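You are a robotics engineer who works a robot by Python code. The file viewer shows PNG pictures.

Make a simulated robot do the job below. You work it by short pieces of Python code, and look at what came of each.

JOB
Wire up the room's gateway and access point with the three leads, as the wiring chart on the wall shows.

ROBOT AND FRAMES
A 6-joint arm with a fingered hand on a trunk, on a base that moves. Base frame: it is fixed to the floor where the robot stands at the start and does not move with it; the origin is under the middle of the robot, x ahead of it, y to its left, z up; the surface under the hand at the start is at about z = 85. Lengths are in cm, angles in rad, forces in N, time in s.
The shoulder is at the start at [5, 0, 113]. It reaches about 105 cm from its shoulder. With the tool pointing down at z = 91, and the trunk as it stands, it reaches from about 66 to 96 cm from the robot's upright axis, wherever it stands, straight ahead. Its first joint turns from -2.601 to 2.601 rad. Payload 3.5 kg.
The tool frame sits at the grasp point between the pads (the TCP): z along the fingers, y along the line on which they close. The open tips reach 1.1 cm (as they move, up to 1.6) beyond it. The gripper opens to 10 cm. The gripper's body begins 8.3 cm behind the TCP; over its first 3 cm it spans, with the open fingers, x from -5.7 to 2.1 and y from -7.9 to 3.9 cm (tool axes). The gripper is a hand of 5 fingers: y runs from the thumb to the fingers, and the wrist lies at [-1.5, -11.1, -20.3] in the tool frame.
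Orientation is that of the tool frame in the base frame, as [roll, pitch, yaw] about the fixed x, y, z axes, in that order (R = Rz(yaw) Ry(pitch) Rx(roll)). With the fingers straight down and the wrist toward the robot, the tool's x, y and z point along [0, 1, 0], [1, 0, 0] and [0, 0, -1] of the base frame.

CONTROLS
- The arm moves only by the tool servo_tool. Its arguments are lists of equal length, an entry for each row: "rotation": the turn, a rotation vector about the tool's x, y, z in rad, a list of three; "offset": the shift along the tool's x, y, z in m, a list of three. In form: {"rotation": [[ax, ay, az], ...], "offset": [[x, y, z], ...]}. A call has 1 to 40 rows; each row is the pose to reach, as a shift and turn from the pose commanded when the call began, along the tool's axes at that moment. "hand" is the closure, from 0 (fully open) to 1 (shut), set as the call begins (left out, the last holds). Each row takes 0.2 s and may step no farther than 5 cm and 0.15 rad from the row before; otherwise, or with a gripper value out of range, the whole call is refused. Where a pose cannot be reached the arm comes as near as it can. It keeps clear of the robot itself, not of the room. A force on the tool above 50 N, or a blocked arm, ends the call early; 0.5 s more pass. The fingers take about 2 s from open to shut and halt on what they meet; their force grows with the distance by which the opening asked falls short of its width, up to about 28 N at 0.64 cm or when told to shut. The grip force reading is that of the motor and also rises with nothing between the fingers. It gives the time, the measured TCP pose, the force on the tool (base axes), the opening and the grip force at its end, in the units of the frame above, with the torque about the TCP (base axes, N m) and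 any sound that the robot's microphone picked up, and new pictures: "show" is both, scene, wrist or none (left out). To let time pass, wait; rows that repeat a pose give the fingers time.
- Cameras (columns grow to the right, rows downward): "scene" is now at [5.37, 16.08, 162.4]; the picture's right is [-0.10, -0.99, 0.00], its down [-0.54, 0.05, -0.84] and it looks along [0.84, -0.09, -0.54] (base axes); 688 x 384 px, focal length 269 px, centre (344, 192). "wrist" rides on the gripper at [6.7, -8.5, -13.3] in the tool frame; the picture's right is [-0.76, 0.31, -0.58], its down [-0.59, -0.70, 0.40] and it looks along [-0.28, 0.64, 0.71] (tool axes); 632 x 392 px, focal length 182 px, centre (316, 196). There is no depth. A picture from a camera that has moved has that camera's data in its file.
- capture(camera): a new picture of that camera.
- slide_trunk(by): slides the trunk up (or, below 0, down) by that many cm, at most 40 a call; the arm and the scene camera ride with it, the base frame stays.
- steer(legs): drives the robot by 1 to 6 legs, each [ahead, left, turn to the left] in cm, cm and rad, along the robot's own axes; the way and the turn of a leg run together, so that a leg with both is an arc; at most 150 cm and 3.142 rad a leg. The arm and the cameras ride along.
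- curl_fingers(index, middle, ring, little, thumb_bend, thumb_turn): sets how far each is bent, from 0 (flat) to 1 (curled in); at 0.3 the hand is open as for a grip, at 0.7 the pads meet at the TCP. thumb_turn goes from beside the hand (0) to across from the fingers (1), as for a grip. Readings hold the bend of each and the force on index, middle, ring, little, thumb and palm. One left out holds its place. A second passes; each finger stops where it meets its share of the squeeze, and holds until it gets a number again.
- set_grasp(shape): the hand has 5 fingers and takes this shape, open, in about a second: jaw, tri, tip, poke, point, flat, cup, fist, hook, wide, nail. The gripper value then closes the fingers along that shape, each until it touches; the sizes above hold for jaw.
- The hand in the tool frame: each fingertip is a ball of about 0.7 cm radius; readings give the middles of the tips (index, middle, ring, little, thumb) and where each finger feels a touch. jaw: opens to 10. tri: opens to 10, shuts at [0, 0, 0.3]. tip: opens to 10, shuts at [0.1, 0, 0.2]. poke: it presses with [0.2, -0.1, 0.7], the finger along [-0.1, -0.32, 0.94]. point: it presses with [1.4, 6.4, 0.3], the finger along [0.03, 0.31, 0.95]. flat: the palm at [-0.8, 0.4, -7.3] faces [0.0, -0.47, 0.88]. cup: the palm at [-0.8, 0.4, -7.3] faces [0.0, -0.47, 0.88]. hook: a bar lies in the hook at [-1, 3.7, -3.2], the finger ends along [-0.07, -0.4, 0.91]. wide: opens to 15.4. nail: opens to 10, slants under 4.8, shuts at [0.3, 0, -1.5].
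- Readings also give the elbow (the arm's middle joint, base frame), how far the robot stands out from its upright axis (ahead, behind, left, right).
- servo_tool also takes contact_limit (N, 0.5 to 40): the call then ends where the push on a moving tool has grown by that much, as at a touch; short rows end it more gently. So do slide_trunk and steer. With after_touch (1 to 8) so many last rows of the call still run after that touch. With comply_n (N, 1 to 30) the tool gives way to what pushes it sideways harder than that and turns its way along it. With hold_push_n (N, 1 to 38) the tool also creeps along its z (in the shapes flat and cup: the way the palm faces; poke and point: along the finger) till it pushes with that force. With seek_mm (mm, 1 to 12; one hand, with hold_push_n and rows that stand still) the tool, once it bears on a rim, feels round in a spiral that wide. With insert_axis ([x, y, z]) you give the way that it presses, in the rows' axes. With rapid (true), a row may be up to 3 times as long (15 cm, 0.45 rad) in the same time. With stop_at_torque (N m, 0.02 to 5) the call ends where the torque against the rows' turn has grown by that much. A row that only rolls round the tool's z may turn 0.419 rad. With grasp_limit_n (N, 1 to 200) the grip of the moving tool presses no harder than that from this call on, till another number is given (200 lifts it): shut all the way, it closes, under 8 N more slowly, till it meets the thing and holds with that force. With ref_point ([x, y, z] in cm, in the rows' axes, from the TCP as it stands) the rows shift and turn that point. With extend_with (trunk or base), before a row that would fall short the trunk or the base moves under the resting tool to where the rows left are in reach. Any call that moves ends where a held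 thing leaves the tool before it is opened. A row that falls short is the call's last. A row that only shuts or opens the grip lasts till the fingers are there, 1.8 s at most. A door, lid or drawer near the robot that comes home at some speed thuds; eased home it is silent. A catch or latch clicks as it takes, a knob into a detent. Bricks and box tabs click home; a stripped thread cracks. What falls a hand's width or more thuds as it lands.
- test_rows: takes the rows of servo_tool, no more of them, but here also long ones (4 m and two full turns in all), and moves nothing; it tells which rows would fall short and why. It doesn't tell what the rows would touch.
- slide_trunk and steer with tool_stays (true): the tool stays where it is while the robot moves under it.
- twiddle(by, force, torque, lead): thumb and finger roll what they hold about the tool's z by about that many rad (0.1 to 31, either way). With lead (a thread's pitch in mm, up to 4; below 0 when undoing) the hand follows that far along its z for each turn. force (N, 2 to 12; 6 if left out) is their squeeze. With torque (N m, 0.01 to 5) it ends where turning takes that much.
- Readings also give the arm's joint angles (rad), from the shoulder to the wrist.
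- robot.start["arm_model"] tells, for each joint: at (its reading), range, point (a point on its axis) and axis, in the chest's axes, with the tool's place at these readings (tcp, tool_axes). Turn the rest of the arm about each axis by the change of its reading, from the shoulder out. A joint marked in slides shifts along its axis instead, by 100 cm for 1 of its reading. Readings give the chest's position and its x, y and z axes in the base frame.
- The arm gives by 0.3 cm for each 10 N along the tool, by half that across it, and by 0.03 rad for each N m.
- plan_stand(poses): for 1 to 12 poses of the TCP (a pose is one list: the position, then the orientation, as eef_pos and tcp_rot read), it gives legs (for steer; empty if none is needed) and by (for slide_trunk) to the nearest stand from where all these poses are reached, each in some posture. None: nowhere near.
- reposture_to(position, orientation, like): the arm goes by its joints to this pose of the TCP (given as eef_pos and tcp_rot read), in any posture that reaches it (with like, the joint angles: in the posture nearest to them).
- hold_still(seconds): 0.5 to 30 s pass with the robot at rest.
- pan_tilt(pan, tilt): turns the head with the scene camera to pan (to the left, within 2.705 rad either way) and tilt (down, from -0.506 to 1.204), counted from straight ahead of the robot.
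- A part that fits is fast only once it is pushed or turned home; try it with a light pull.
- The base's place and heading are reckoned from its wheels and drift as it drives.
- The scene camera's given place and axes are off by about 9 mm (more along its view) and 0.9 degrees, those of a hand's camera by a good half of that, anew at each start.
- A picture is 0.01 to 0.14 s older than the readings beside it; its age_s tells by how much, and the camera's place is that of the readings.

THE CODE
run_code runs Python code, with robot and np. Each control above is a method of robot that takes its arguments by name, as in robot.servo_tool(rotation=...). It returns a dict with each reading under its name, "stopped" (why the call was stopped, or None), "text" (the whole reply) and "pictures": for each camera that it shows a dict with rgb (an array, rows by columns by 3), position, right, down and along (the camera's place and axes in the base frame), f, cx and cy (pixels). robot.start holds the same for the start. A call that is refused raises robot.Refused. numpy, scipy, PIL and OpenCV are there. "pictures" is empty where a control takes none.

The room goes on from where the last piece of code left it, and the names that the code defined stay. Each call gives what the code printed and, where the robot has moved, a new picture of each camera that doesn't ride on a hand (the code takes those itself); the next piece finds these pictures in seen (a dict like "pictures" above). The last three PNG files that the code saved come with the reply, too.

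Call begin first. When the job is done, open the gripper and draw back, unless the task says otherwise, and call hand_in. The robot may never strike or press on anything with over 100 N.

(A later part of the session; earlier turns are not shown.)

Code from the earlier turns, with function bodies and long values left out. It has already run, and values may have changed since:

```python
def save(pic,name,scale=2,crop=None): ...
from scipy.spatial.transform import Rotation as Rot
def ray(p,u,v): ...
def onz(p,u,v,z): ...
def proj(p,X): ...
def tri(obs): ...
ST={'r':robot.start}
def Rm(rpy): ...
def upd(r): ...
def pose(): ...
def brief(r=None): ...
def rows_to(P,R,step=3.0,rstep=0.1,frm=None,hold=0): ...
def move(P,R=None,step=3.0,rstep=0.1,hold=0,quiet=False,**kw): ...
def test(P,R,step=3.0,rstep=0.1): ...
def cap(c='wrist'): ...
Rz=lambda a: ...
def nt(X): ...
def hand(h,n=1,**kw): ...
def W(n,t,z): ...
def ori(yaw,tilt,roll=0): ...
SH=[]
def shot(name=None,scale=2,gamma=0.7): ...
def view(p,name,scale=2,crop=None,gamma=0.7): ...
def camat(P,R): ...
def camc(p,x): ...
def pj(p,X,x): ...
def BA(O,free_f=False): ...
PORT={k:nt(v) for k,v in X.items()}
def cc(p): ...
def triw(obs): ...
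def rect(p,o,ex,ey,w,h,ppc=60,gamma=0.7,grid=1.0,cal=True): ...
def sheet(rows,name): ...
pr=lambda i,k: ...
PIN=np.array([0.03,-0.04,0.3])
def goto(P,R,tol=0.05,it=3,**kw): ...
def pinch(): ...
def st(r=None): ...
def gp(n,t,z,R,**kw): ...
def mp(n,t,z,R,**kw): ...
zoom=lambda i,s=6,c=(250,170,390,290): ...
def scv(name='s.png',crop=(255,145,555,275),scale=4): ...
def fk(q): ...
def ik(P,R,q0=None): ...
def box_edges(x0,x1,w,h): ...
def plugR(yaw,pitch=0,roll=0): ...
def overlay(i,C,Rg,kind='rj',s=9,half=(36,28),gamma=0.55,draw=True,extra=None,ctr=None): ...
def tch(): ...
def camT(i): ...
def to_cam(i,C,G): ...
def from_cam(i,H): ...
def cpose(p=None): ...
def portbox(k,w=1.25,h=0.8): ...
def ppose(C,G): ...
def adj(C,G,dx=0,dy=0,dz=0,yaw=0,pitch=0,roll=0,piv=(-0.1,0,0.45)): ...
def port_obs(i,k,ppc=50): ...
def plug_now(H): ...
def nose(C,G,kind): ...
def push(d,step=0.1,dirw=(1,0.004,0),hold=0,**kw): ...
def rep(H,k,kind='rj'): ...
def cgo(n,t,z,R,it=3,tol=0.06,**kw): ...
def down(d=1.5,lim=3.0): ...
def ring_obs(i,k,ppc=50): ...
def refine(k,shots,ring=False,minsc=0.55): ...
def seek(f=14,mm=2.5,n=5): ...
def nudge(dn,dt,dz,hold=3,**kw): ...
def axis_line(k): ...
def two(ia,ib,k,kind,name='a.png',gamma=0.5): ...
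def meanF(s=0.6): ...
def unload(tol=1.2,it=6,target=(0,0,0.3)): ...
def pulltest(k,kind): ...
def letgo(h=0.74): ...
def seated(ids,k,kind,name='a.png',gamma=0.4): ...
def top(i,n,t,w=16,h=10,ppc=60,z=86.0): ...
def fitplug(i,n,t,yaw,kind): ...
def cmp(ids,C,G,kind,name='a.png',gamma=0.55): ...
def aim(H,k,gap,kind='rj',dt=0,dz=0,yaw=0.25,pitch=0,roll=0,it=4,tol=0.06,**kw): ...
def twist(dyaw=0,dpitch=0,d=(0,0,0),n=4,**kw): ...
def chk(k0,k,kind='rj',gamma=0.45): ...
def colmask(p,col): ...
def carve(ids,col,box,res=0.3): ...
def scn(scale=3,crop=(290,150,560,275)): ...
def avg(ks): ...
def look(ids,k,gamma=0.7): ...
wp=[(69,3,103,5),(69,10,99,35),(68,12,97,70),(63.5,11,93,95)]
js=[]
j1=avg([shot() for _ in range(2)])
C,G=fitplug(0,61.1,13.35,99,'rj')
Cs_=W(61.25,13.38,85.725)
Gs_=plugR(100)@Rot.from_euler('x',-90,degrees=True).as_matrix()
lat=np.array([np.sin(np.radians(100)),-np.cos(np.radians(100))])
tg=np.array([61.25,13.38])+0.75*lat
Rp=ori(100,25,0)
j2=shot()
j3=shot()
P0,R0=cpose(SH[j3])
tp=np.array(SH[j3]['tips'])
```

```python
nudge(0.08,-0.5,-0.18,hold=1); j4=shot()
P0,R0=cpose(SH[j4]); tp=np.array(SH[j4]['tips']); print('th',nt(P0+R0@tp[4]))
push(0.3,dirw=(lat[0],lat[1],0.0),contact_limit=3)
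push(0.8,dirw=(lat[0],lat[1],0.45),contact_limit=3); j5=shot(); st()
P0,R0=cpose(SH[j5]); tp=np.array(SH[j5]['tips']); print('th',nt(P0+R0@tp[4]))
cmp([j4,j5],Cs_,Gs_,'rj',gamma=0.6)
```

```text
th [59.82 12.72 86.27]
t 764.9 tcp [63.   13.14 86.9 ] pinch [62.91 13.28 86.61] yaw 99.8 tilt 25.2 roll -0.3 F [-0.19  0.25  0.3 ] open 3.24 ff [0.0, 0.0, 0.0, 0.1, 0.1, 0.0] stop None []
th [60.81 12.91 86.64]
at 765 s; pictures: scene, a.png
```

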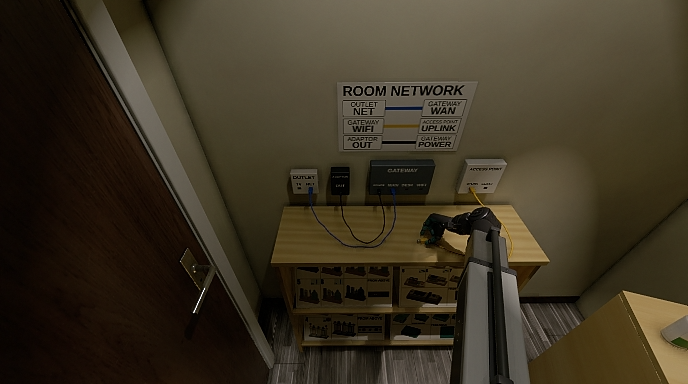

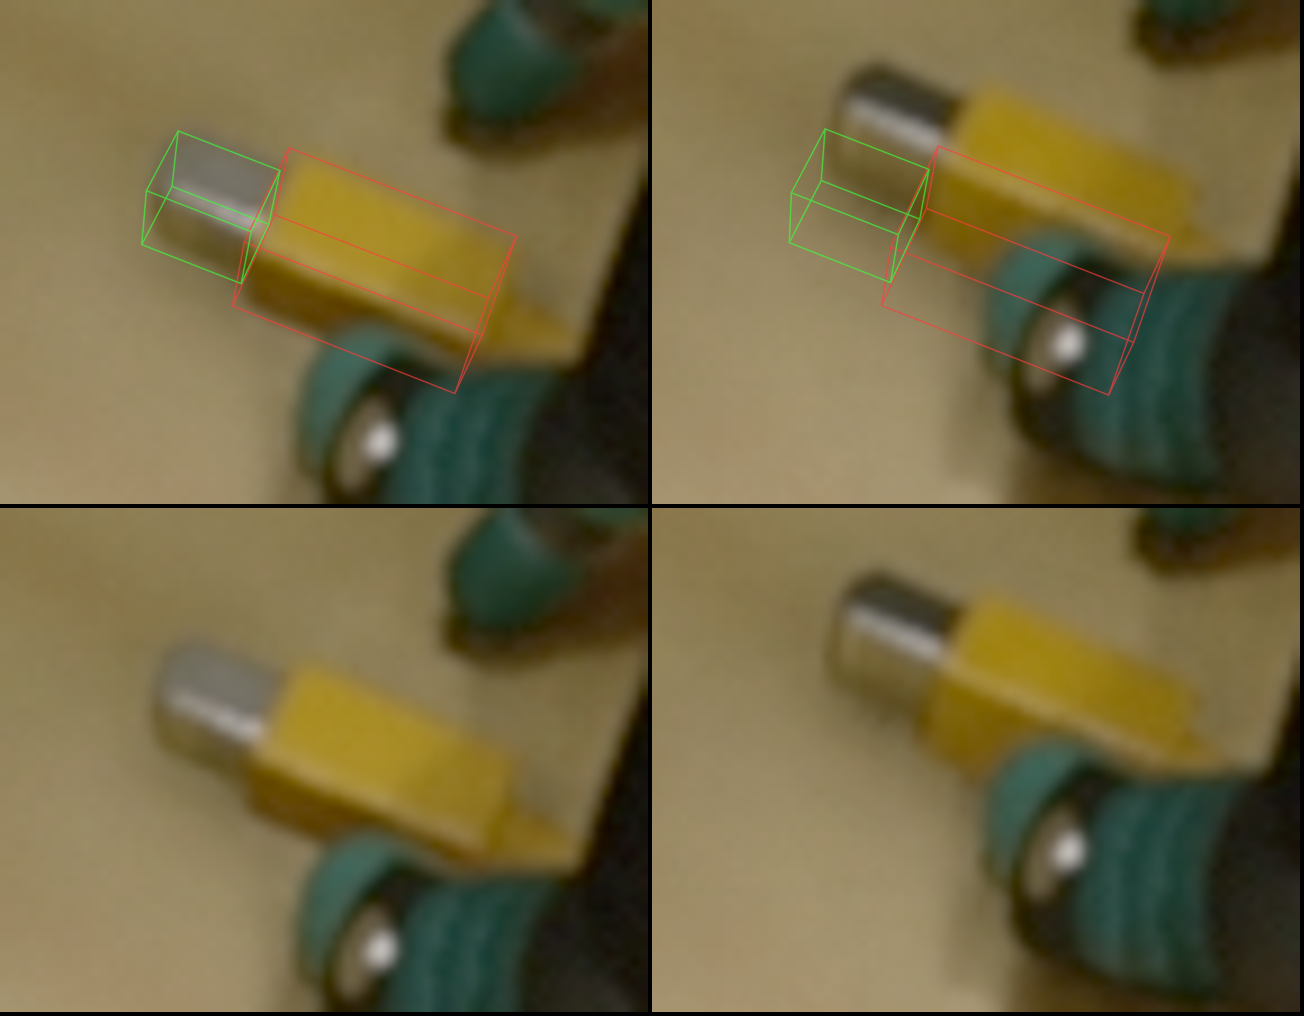

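```python
push(0.9,dirw=(lat[0],lat[1],0.3),contact_limit=3); j6=shot(); st()
C,G=fitplug(0,61.25+1.33*lat[0],13.38+1.33*lat[1],100,'rj')
cmp([j5,j6],C,G,'rj',gamma=0.6)
```

```text
t 767.7 tcp [63.83 13.32 87.08] pinch [63.75 13.47 86.79] yaw 99.8 tilt 25.2 roll -0.3 F [0.09 0.67 0.  ] open 3.23 ff [0.0, 0.0, 0.1, 0.1, 0.1, 0.1] stop None []
at 768 s; pictures: scene, a.png
```

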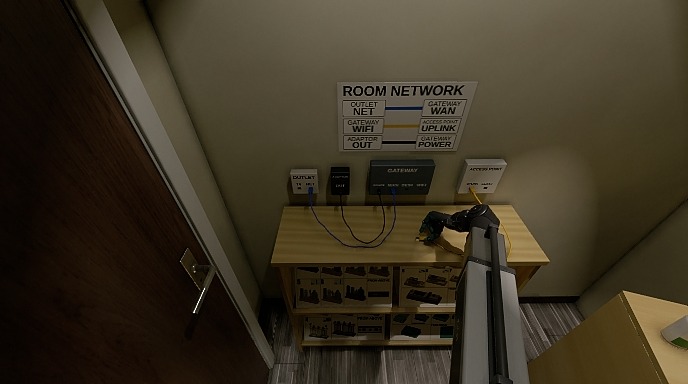

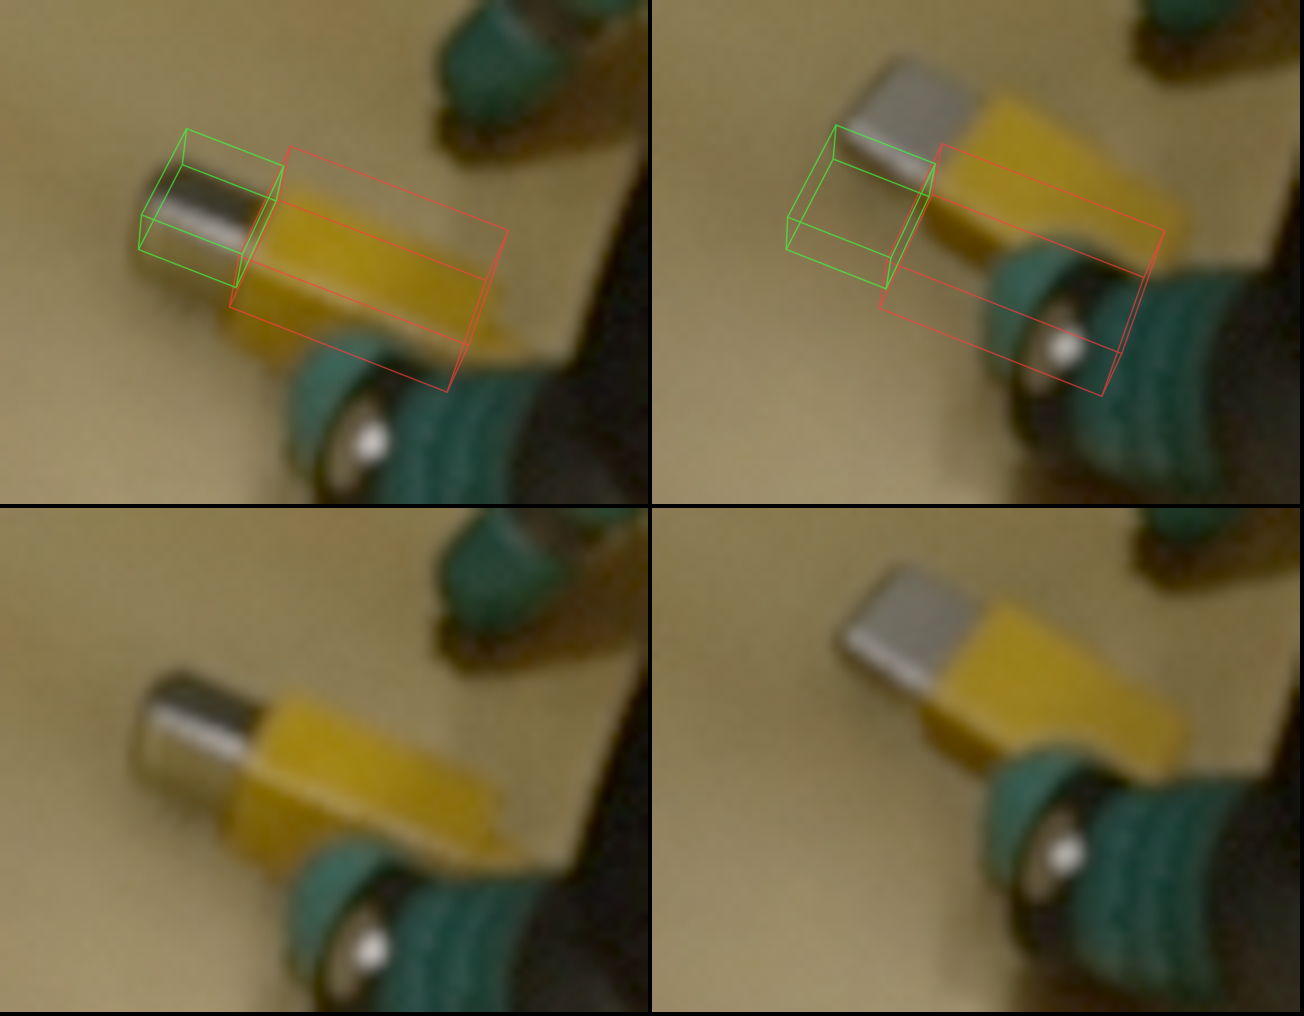

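```python
push(1.5,step=0.5,dirw=(-0.1,-0.3,1))
Rp=ori(88,25,-1.5)
cgo(63.6,12.0,89.5,Rp,step=1.0,contact_limit=4); j7=avg([shot() for _ in range(2)])
C,G=fitplug(0,63.25,13.35,88,'rj')
cmp([j6,j7],C,G,'rj',gamma=0.6)
pn=refine('WIFI',js[1:]+[j1,j7])
```

```text
cam pinch [63.75 12.01 89.42]
t 771.5 tcp [63.61 11.76 89.52] pinch [63.57 11.92 89.23] yaw 87.8 tilt 24.9 roll 1.2 F [0.95 0.33 0.6 ] open 3.18 ff [0.1, 0.1, 0.0, 0.0, 0.0, 0.0] stop None []
[(0.07, 0.06), (-0.02, 0.02), (-0.05, 0.12), (0.0, 0.07), (-0.04, 0.15)]
WIFI [78.68 12.99 95.93] -> [78.55 13.   96.09] [[-0.4, 0.4], [0.2, -0.2], [0.1, 0.2], [0.0, -0.5], [0.1, 0.3]]
at 773 s; pictures: scene, a.png
```

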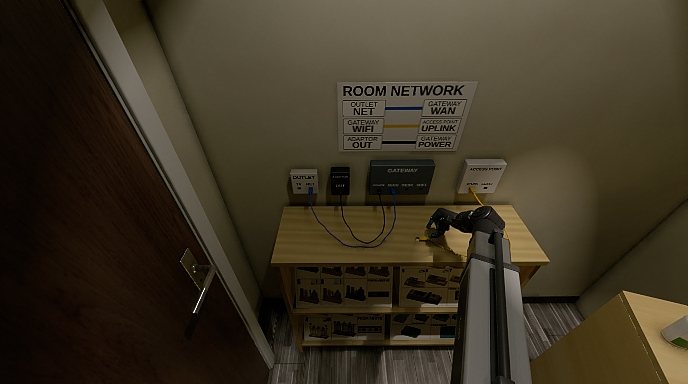

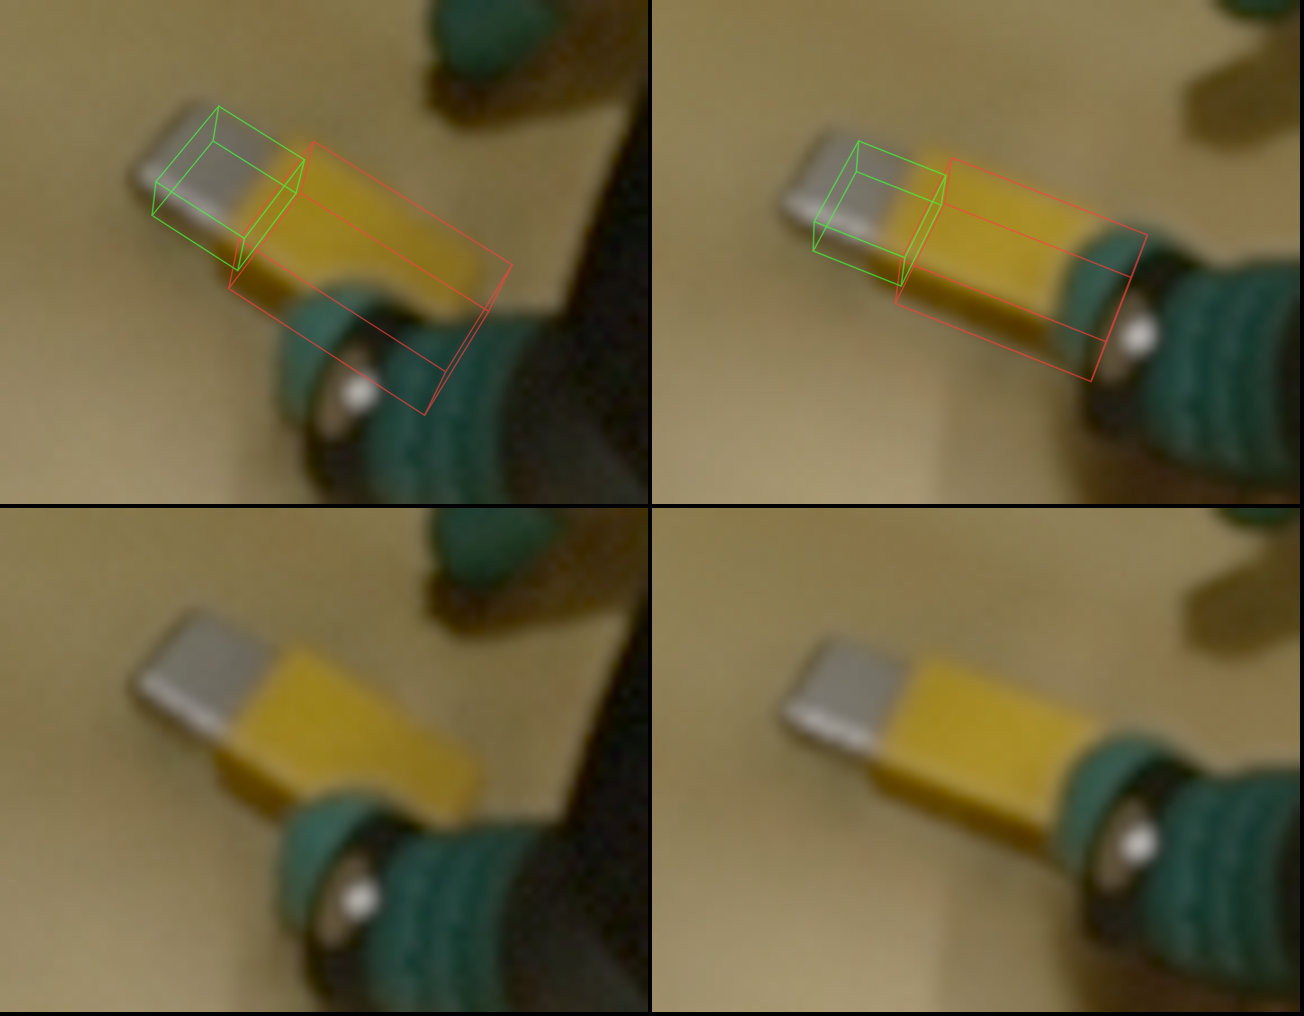

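```python
C,G=fitplug(0,63.28,13.67,88,'rj')
cgo(63.28,13.55,86.8,Rp,step=0.7,contact_limit=4); down(1.5,3); i0=shot()
P0,R0=cpose(SH[i0]); tp=np.array(SH[i0]['tips']); print('idx',nt(P0+R0@tp[0]),'th',nt(P0+R0@tp[4]))
cmp([j7,i0],C,G,'rj',gamma=0.6)
```

```text
cam pinch [63.28 13.51 86.83]
t 774.9 tcp [63.2  13.45 87.14] pinch [63.15 13.61 86.85] yaw 88.4 tilt 24.9 roll 1.3 F [0.22 0.6  0.2 ] open 3.18 ff [0.0, 0.0, 0.0, 0.1, 0.0, 0.0] stop None []
cam pinch [63.28 13.48 86.07]
t 777.5 tcp [63.22 13.36 86.27] pinch [63.2  13.46 86.01] yaw 88.4 tilt 24.9 roll 1.3 F [-0.04  0.73 -0.1 ] open 3.51 ff [0.1, 0.1, 0.0, 0.1, 0.1, 0.0] stop stopped in row 10: the force on the tool changed by as much as was asked; the commanded pose now lies on the row's line, as far along as the tool got []
touch None tips [-0.01, 2.08, 0.33] [-0.03, -2.13, 0.23] grip 0.1
idx [65.39 13.39 86.1 ] th [61.07 13.52 86.  ]
at 778 s; pictures: scene, a.png
```

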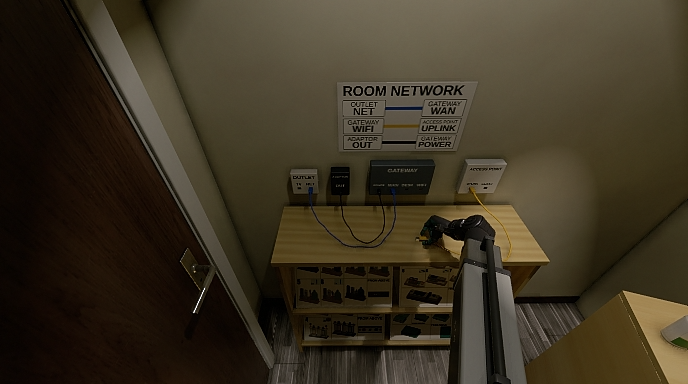

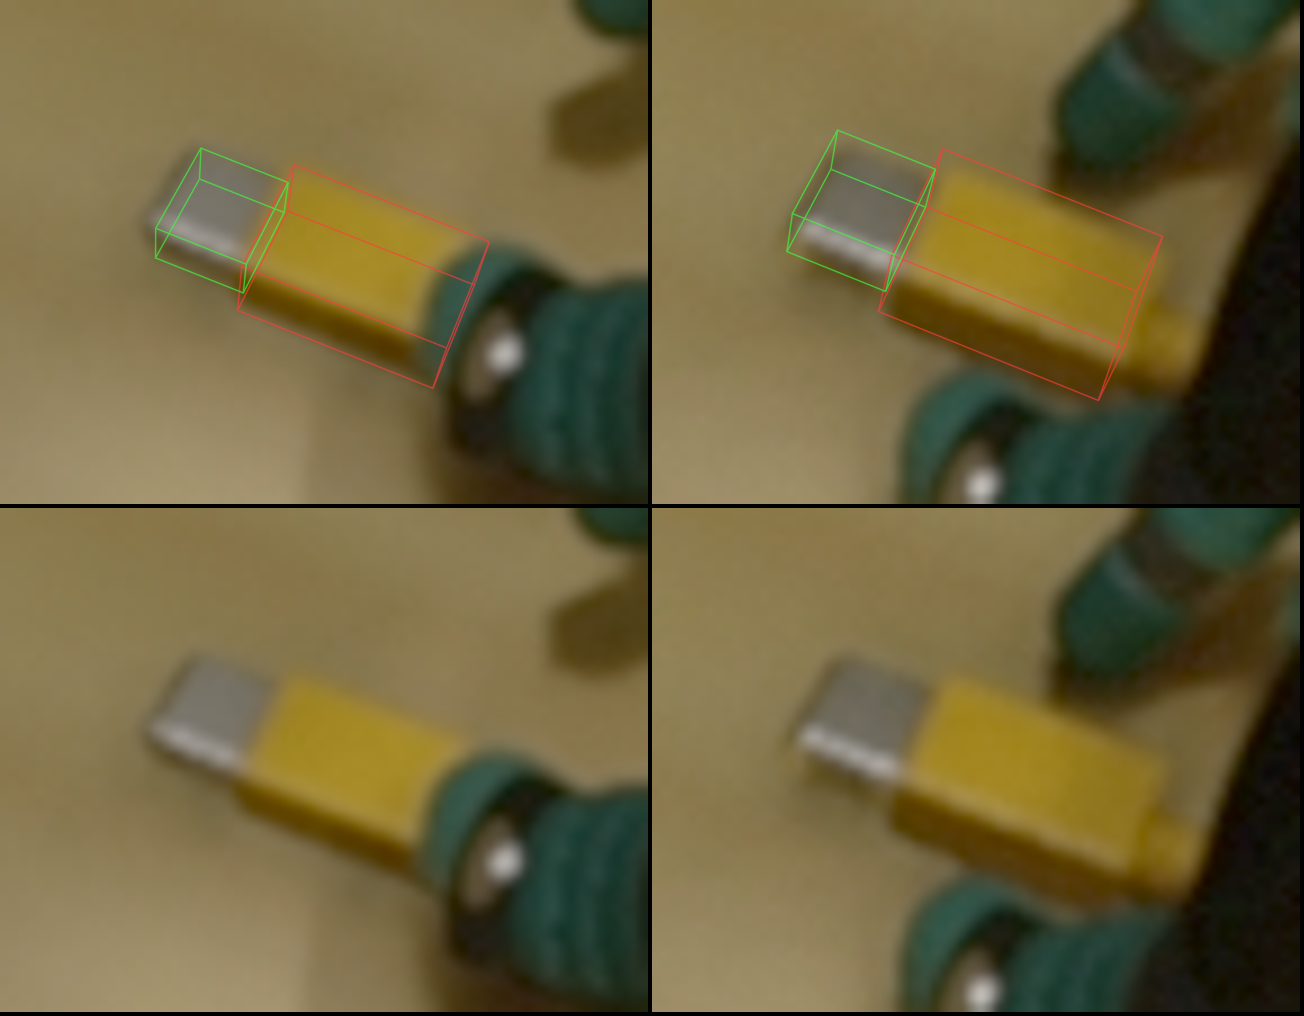

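```python
C,G=adj(C,G,dx=-0.1,dy=0.1)
nudge(-0.03,0,-0.08,hold=1)
i0=shot(); hand(1.0,1,grasp_limit_n=20); hand(1.0,6); st(); tch(); i1=avg([shot() for _ in range(2)])
P0,R0=cpose(SH[i1]); tp=np.array(SH[i1]['tips']); print('idx',nt(P0+R0@tp[0]),'th',nt(P0+R0@tp[4]),nt(C))
cmp([i0,i1],C,G,'rj',gamma=0.6)
```

```text
t 782.7 tcp [63.31 13.32 86.33] pinch [63.46 13.43 86.06] yaw 88.4 tilt 24.9 roll 1.4 F [ 0.03 -0.09  0.7 ] open 1.02 ff [9.6, 0.0, 0.0, 0.0, 10.2, 0.1] stop None []
touch [[0.13, 1.05, 0.29], None, None, None, [0.06, -0.47, 0.31]] tips [0.03, 1.31, 0.29] [-0.06, -1.03, 0.3] grip 8.4
idx [64.54 13.46 86.19] th [62.2  13.45 86.09] [63.18 13.57 85.6 ]
at 784 s; pictures: scene, a.png
```

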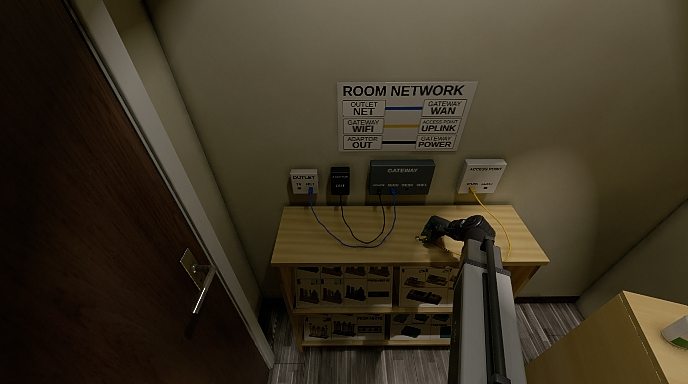

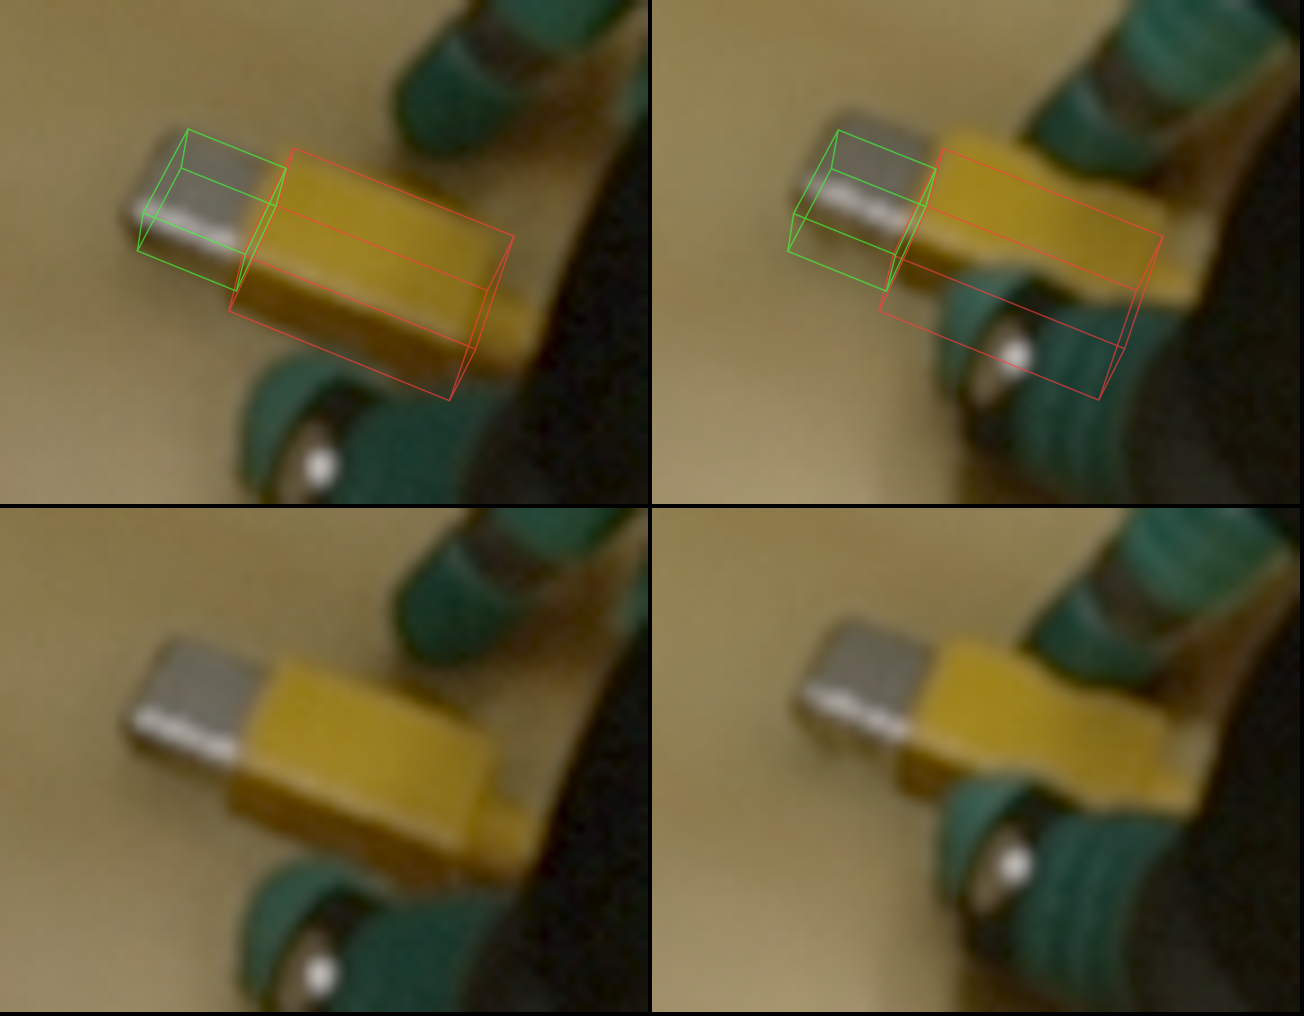

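```python
C1,G1=adj(C,G,dx=0.03,dy=-0.2,yaw=1,roll=5)
H0=to_cam(i1,C1,G1); H=H0
P,R=pose(); move(P+W(1,0,3),R,step=0.7,quiet=True); st(); i2=shot()
ims=[]
mp(68,13,93,ori(75,25,-1.5),step=1.2,rstep=0.05,contact_limit=5)
mp(70,13,96.5,ori(35,25,-1.5),step=1.2,rstep=0.05,contact_limit=5); ia=shot(); ims.append(scn())
mp(72.0,13,96.5,ori(0,25,-1.5),step=1.2,rstep=0.05,contact_limit=5); ims.append(scn())
k0=avg([shot() for _ in range(3)]); view(SH[k0],'w.png',2)
sheet([[i] for i in ims],'s.png')
cs=[(j,from_cam(j,H)) for j in (i1,i2,k0)]
sheet([[overlay(j,*c,'rj',gamma=0.6) for j,c in cs],[overlay(j,*c,'rj',gamma=0.6,draw=False) for j,c in cs]],'a.png'); print(ppose(*from_cam(k0,H)))
```

```text
t 785.1 tcp [64.33 13.3  89.32] pinch [64.42 13.55 89.08] yaw 88.4 tilt 24.9 roll 1.3 F [-0.41 -0.04 -0.5 ] open 1.0 ff [9.2, 0.0, 0.0, 0.0, 9.2, 0.0] stop None []
t 788.2 tcp [67.96 12.87 93.19] pinch [68.14 13.02 92.96] yaw 74.6 tilt 25.2 roll 1.7 F [ 0.25  0.19 -0.6 ] open 0.99 ff [9.2, 0.1, 0.0, 0.1, 9.3, 0.1] stop None []
t 791.5 tcp [69.88 13.   96.94] pinch [70.11 12.99 96.71] yaw 35.1 tilt 25.0 roll 1.7 F [ 0.83 -1.19  0.1 ] open 0.97 ff [9.2, 0.0, 0.1, 0.1, 9.2, 0.0] stop None []
t 795.2 tcp [71.8  12.85 96.65] pinch [71.99 12.72 96.41] yaw -0.1 tilt 24.8 roll 1.1 F [-0.32 -0.   -0.2 ] open 0.94 ff [9.0, 0.1, 0.1, 0.0, 9.0, 0.0] stop None []
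(array([72.1 , 12.66, 95.96]), array([ 0.66, -0.21,  5.21]))
at 797 s; pictures: scene, w.png, s.png, a.png
```

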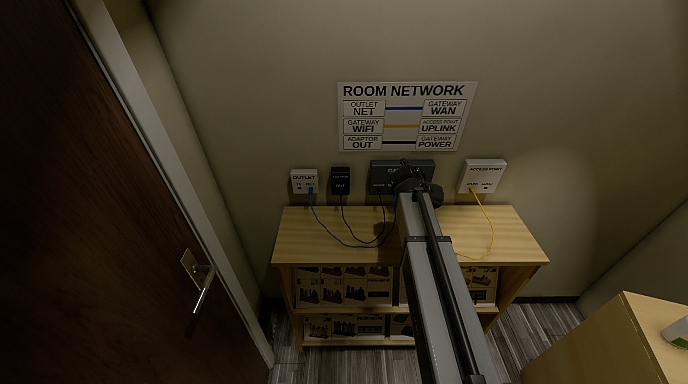

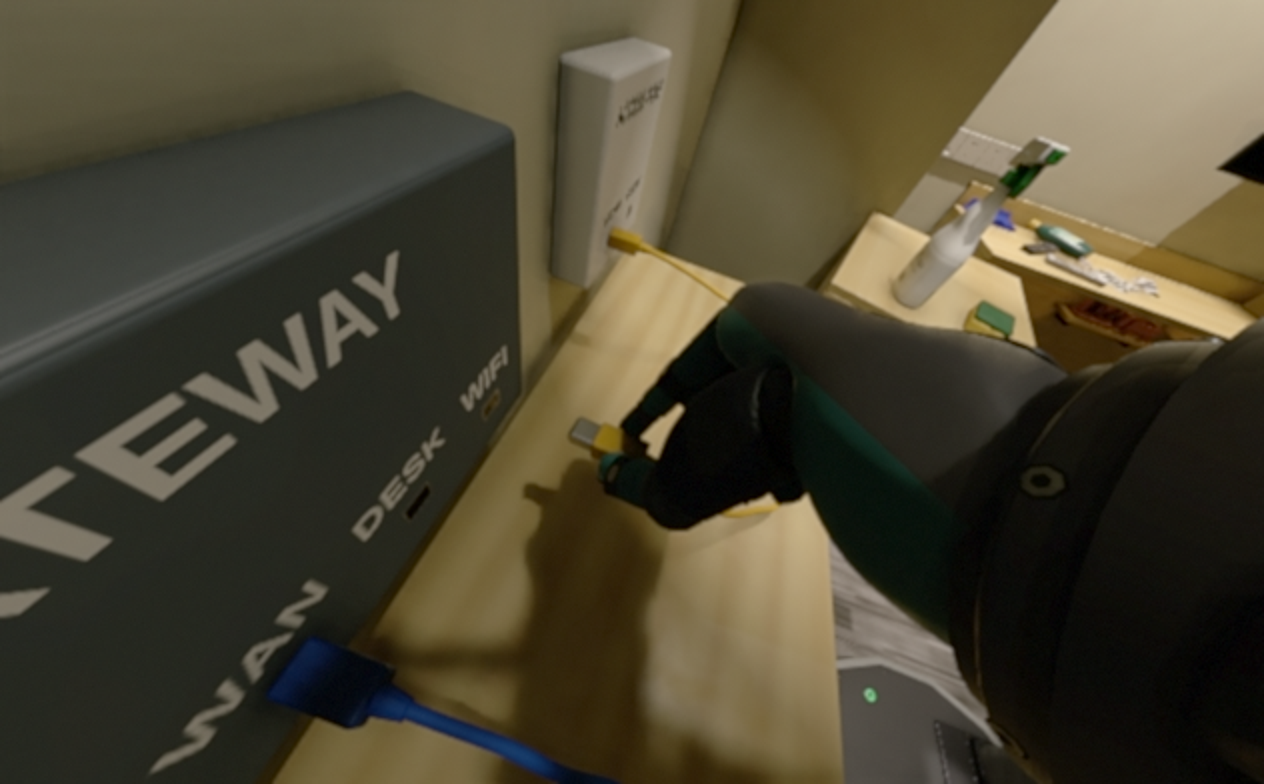

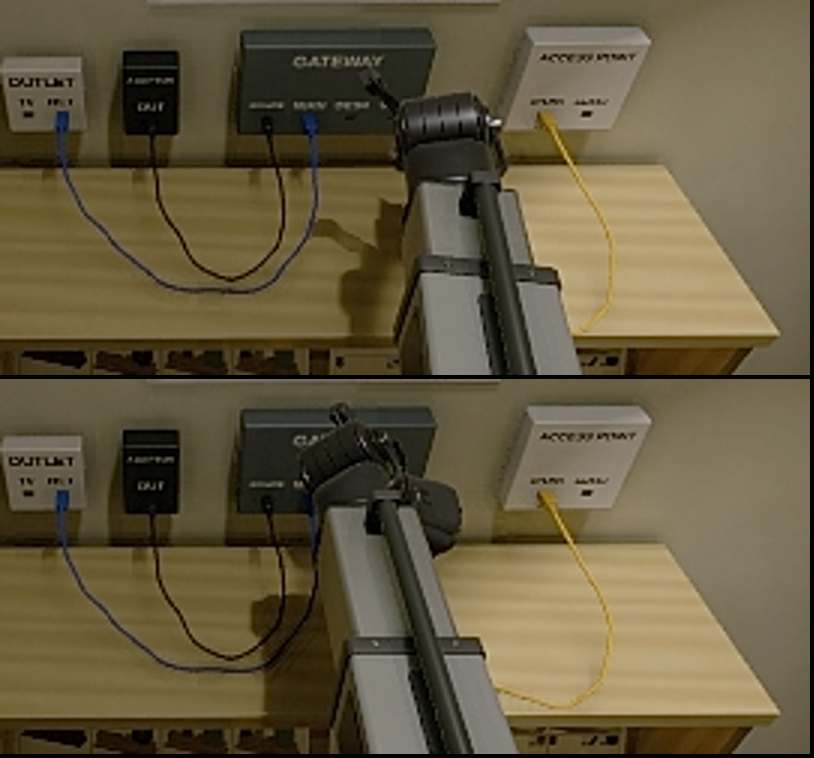

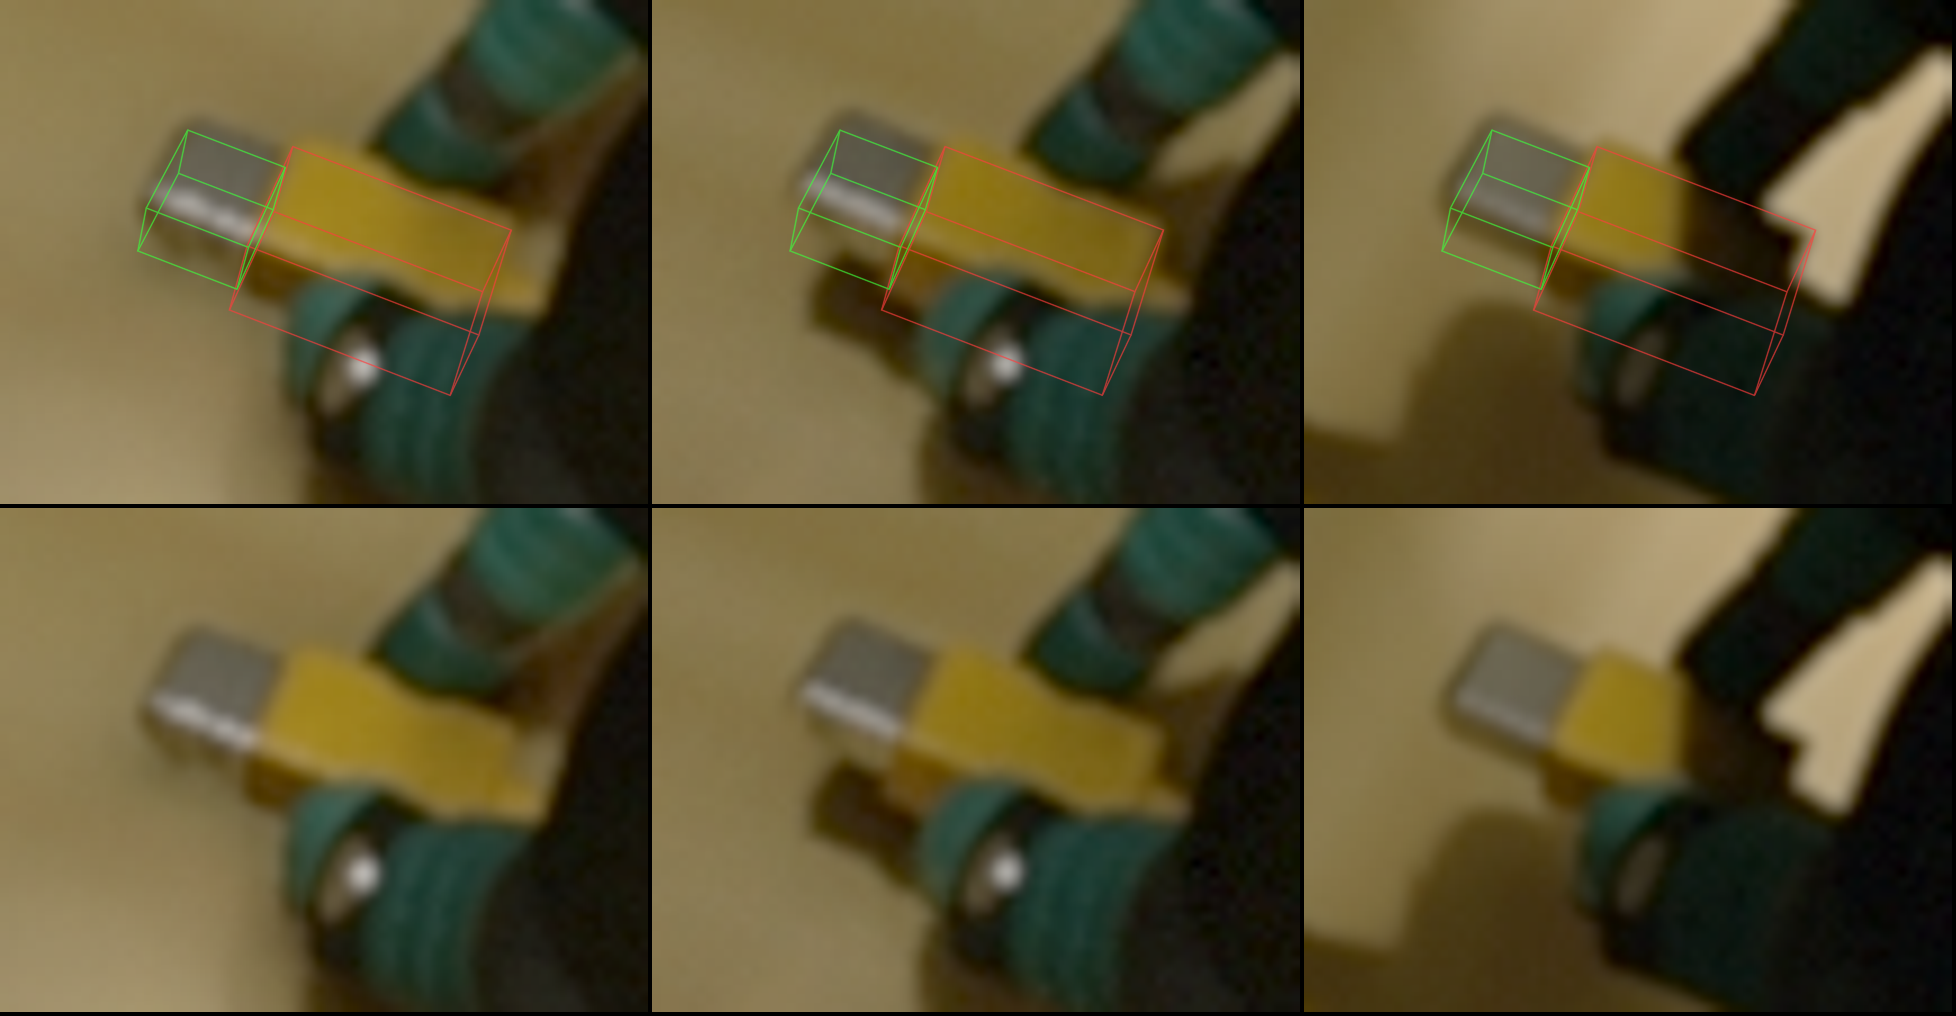

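```python
PORT['WIFI']=np.array([78.68,13.02,95.95])
Ck,Gk=adj(*from_cam(k0,H),roll=-4,pitch=2,yaw=-1.5,dx=0.05,dy=-0.07)
ex=portbox('WIFI')+axis_line('WIFI')
c1=proj(cc(SH[k0]),Ck+Gk@[3.0,0,0])
sheet([[overlay(k0,Ck,Gk,'rj',extra=ex,gamma=0.55,ctr=c1,half=(60,32))],[overlay(k0,Ck,Gk,'rj',draw=False,gamma=0.55,ctr=c1,half=(60,32))]],'a.png')
print(ppose(Ck,Gk)); pn=refine('WIFI',[js[1],js[2],j1,j7,ia,k0])
```

```text
(array([72.17, 12.56, 95.95]), array([-1.01,  1.64,  1.21]))
[(0.1, 0.04), (0.0, 0.0), (0.03, 0.05), (-0.01, 0.13), (-0.11, 0.19), (-0.38, 0.3)]
WIFI [78.68 13.02 95.95] -> [78.82 13.02 95.93] [[-1.3, -0.2], [-0.1, -0.5], [-0.2, 0.1], [-0.3, 0.9], [0.2, 0.3], [1.1, -1.4]]
at 797 s; pictures: a.png
```

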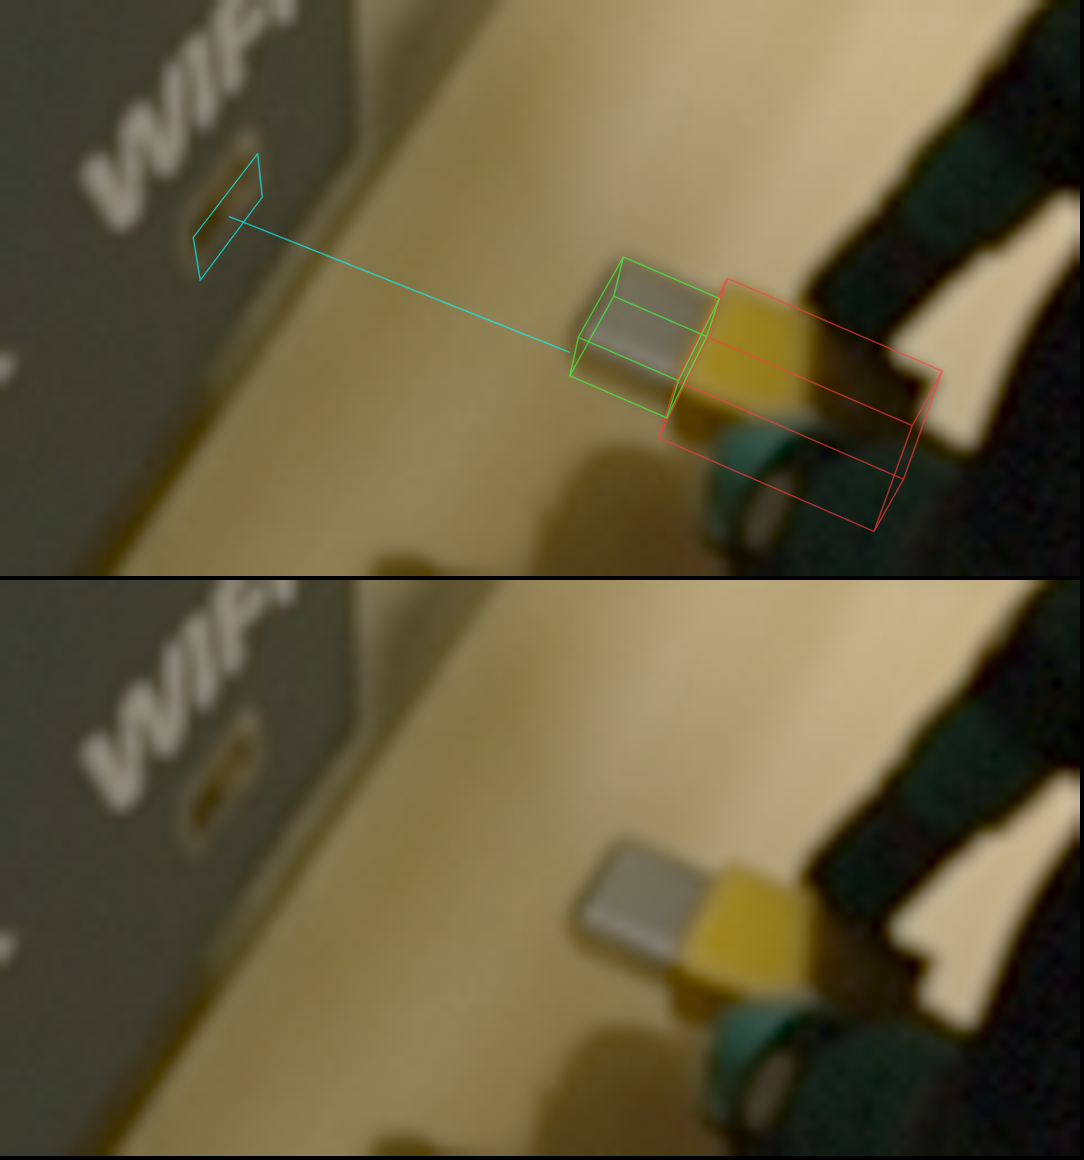

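```python
PORT['WIFI']=np.array([78.82,12.96,95.95])
H=to_cam(k0,Ck,Gk)
aim(H,'WIFI',1.5,dz=-0.03,pitch=1.5,contact_limit=4)
k1=avg([shot() for _ in range(3)])
ex=portbox('WIFI')+axis_line('WIFI')
c1=proj(cc(SH[k1]),from_cam(k1,H)[0]+from_cam(k1,H)[1]@[2.0,0,0])
sheet([[overlay(k1,*from_cam(k1,H),'rj',extra=ex,gamma=0.55,ctr=c1,half=(42,28)),overlay(k1,*from_cam(k1,H),'rj',draw=False,gamma=0.55,ctr=c1,half=(42,28))]],'a.png')
```

```text
iters 4 nose-port [-1.63 -0.06  0.  ] ang [0.5  1.14 0.1 ]
t 800.2 tcp [74.53 13.3  96.77] pinch [74.71 13.16 96.54] yaw 1.5 tilt 24.3 roll 2.2 F [-0.51  0.25 -0.5 ] open 0.94 ff [9.1, 0.1, 0.0, 0.1, 9.0, 0.0] stop None []
at 802 s; pictures: scene, a.png
```

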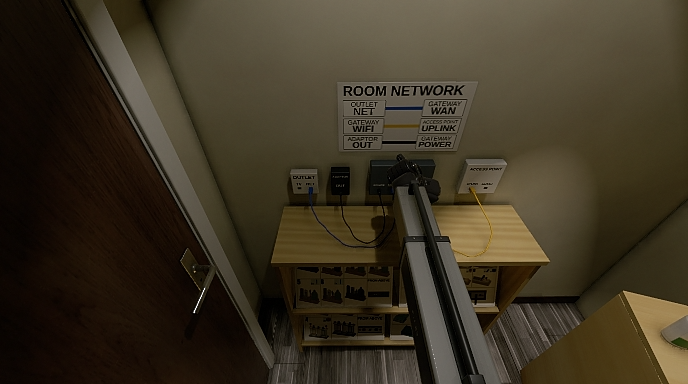

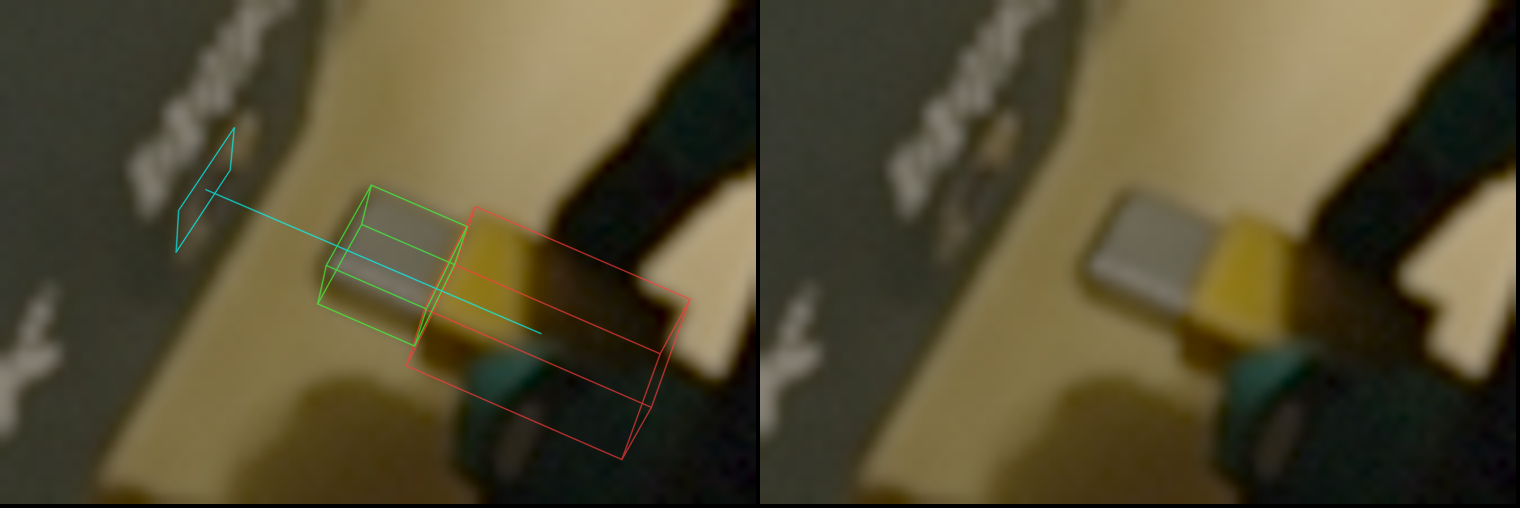

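```python
PORT['WIFI']=np.array([78.74,12.96,95.94])
aim(H,'WIFI',0.5,dz=-0.03,pitch=1.5,contact_limit=4)
k1=shot()
r=push(1.2,contact_limit=3); rep(H,'WIFI'); k2=shot()
look([k1,k2],'WIFI',0.55); st()
```

```text
iters 3 nose-port [-0.47 -0.   -0.09] ang [-0.04  1.66 -0.08]
t 803.9 tcp [75.46 13.25 96.64] pinch [75.65 13.11 96.41] yaw 1.1 tilt 24.7 roll 2.4 F [-0.03  0.09 -0.9 ] open 0.94 ff [9.0, 0.0, 0.0, 0.0, 9.1, 0.1] stop None []
nose-port [ 0.38  0.01 -0.07] F [-0.82 -0.39  0.4 ] Tq [ 0.03  0.   -0.03] stop stopped in row 12: the force on the tool changed by as much as was asked; the commanded pose now lies on the row's line, as far along as the tool got
t 807.8 tcp [76.22 13.44 96.52] pinch [76.39 13.31 96.28] yaw 0.9 tilt 24.7 roll 2.4 F [ 0.2  -0.88 -1.1 ] open 0.91 ff [9.2, 0.0, 0.0, 0.0, 8.2, 0.1] stop None []
at 808 s; pictures: scene, a.png
```

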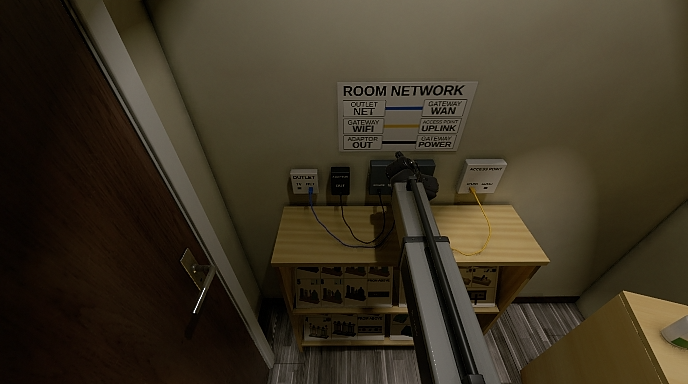

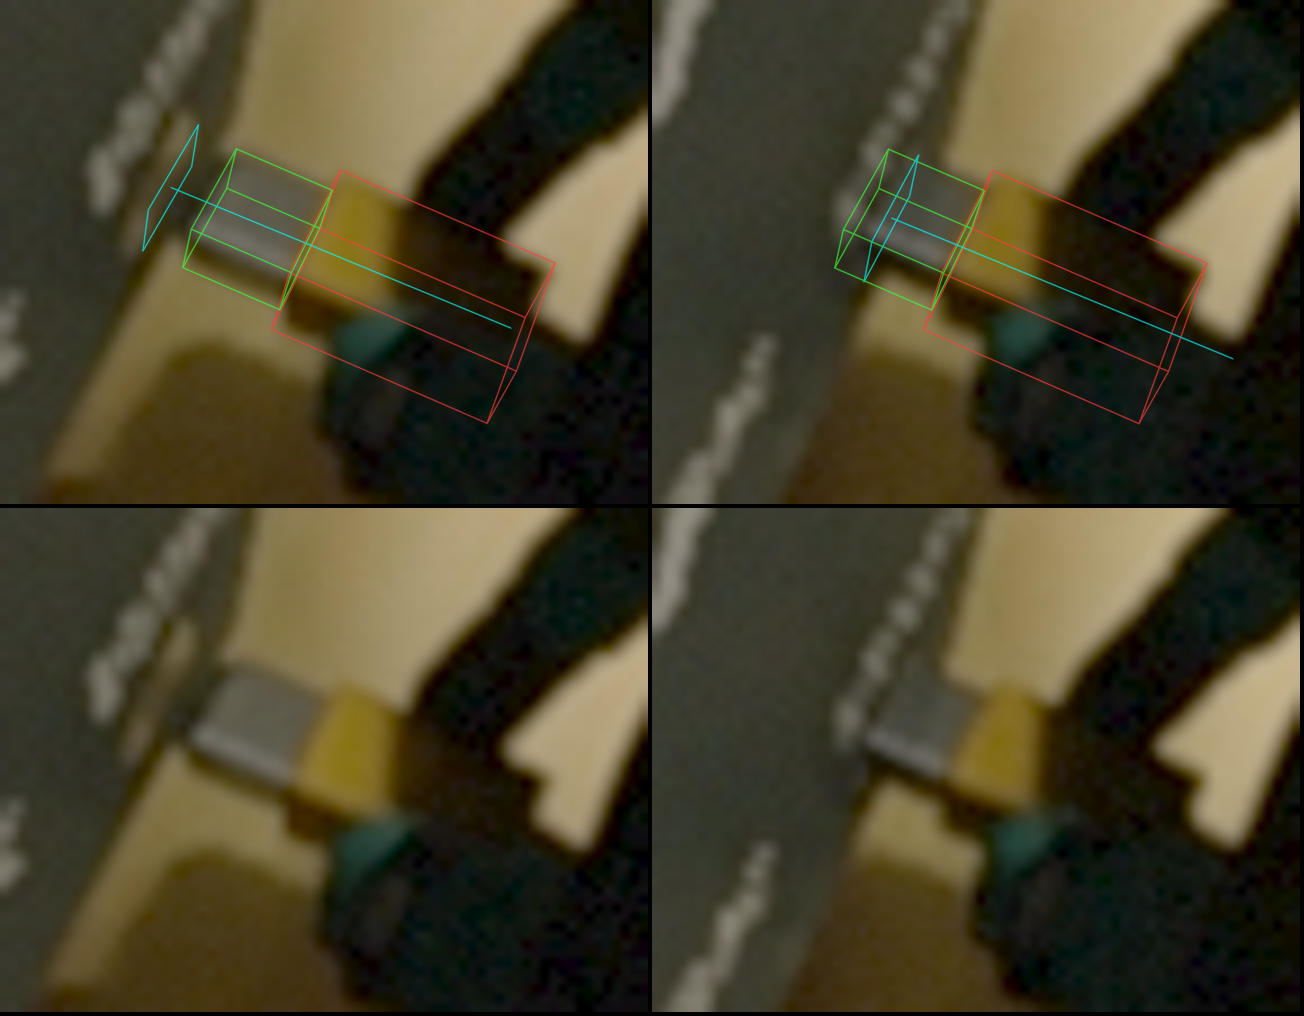

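```python
nudge(0.05,0,-0.05); rep(H,'WIFI')
r=push(1.3,dirw=(1,0,-0.02),contact_limit=9); rep(H,'WIFI'); k3=shot()
look([k2,k3],'WIFI',0.55); st(); print(meanF())
```

```text
meanF [-1.28 -0.63  0.44]
nose-port [ 0.37  0.25 -0.07] F [-1.08  0.05  1.6 ] Tq [-0.03 -0.    0.  ] stop None
nose-port [ 0.88  0.   -0.17] F [-4.96 -0.97  0.7 ] Tq [-0.    0.01  0.  ] stop stopped in row 11: the force on the tool changed by as much as was asked; the commanded pose now lies on the row's line, as far along as the tool got
t 812.2 tcp [76.75 13.37 96.64] pinch [76.99 13.15 96.5 ] yaw 1.0 tilt 24.6 roll 2.5 F [-5.46 -1.35 -0.2 ] open 0.89 ff [18.3, 0.1, 0.0, 0.0, 17.0, 0.0] stop None []
[-5.27 -1.61  0.44]
at 813 s; pictures: scene, a.png
```

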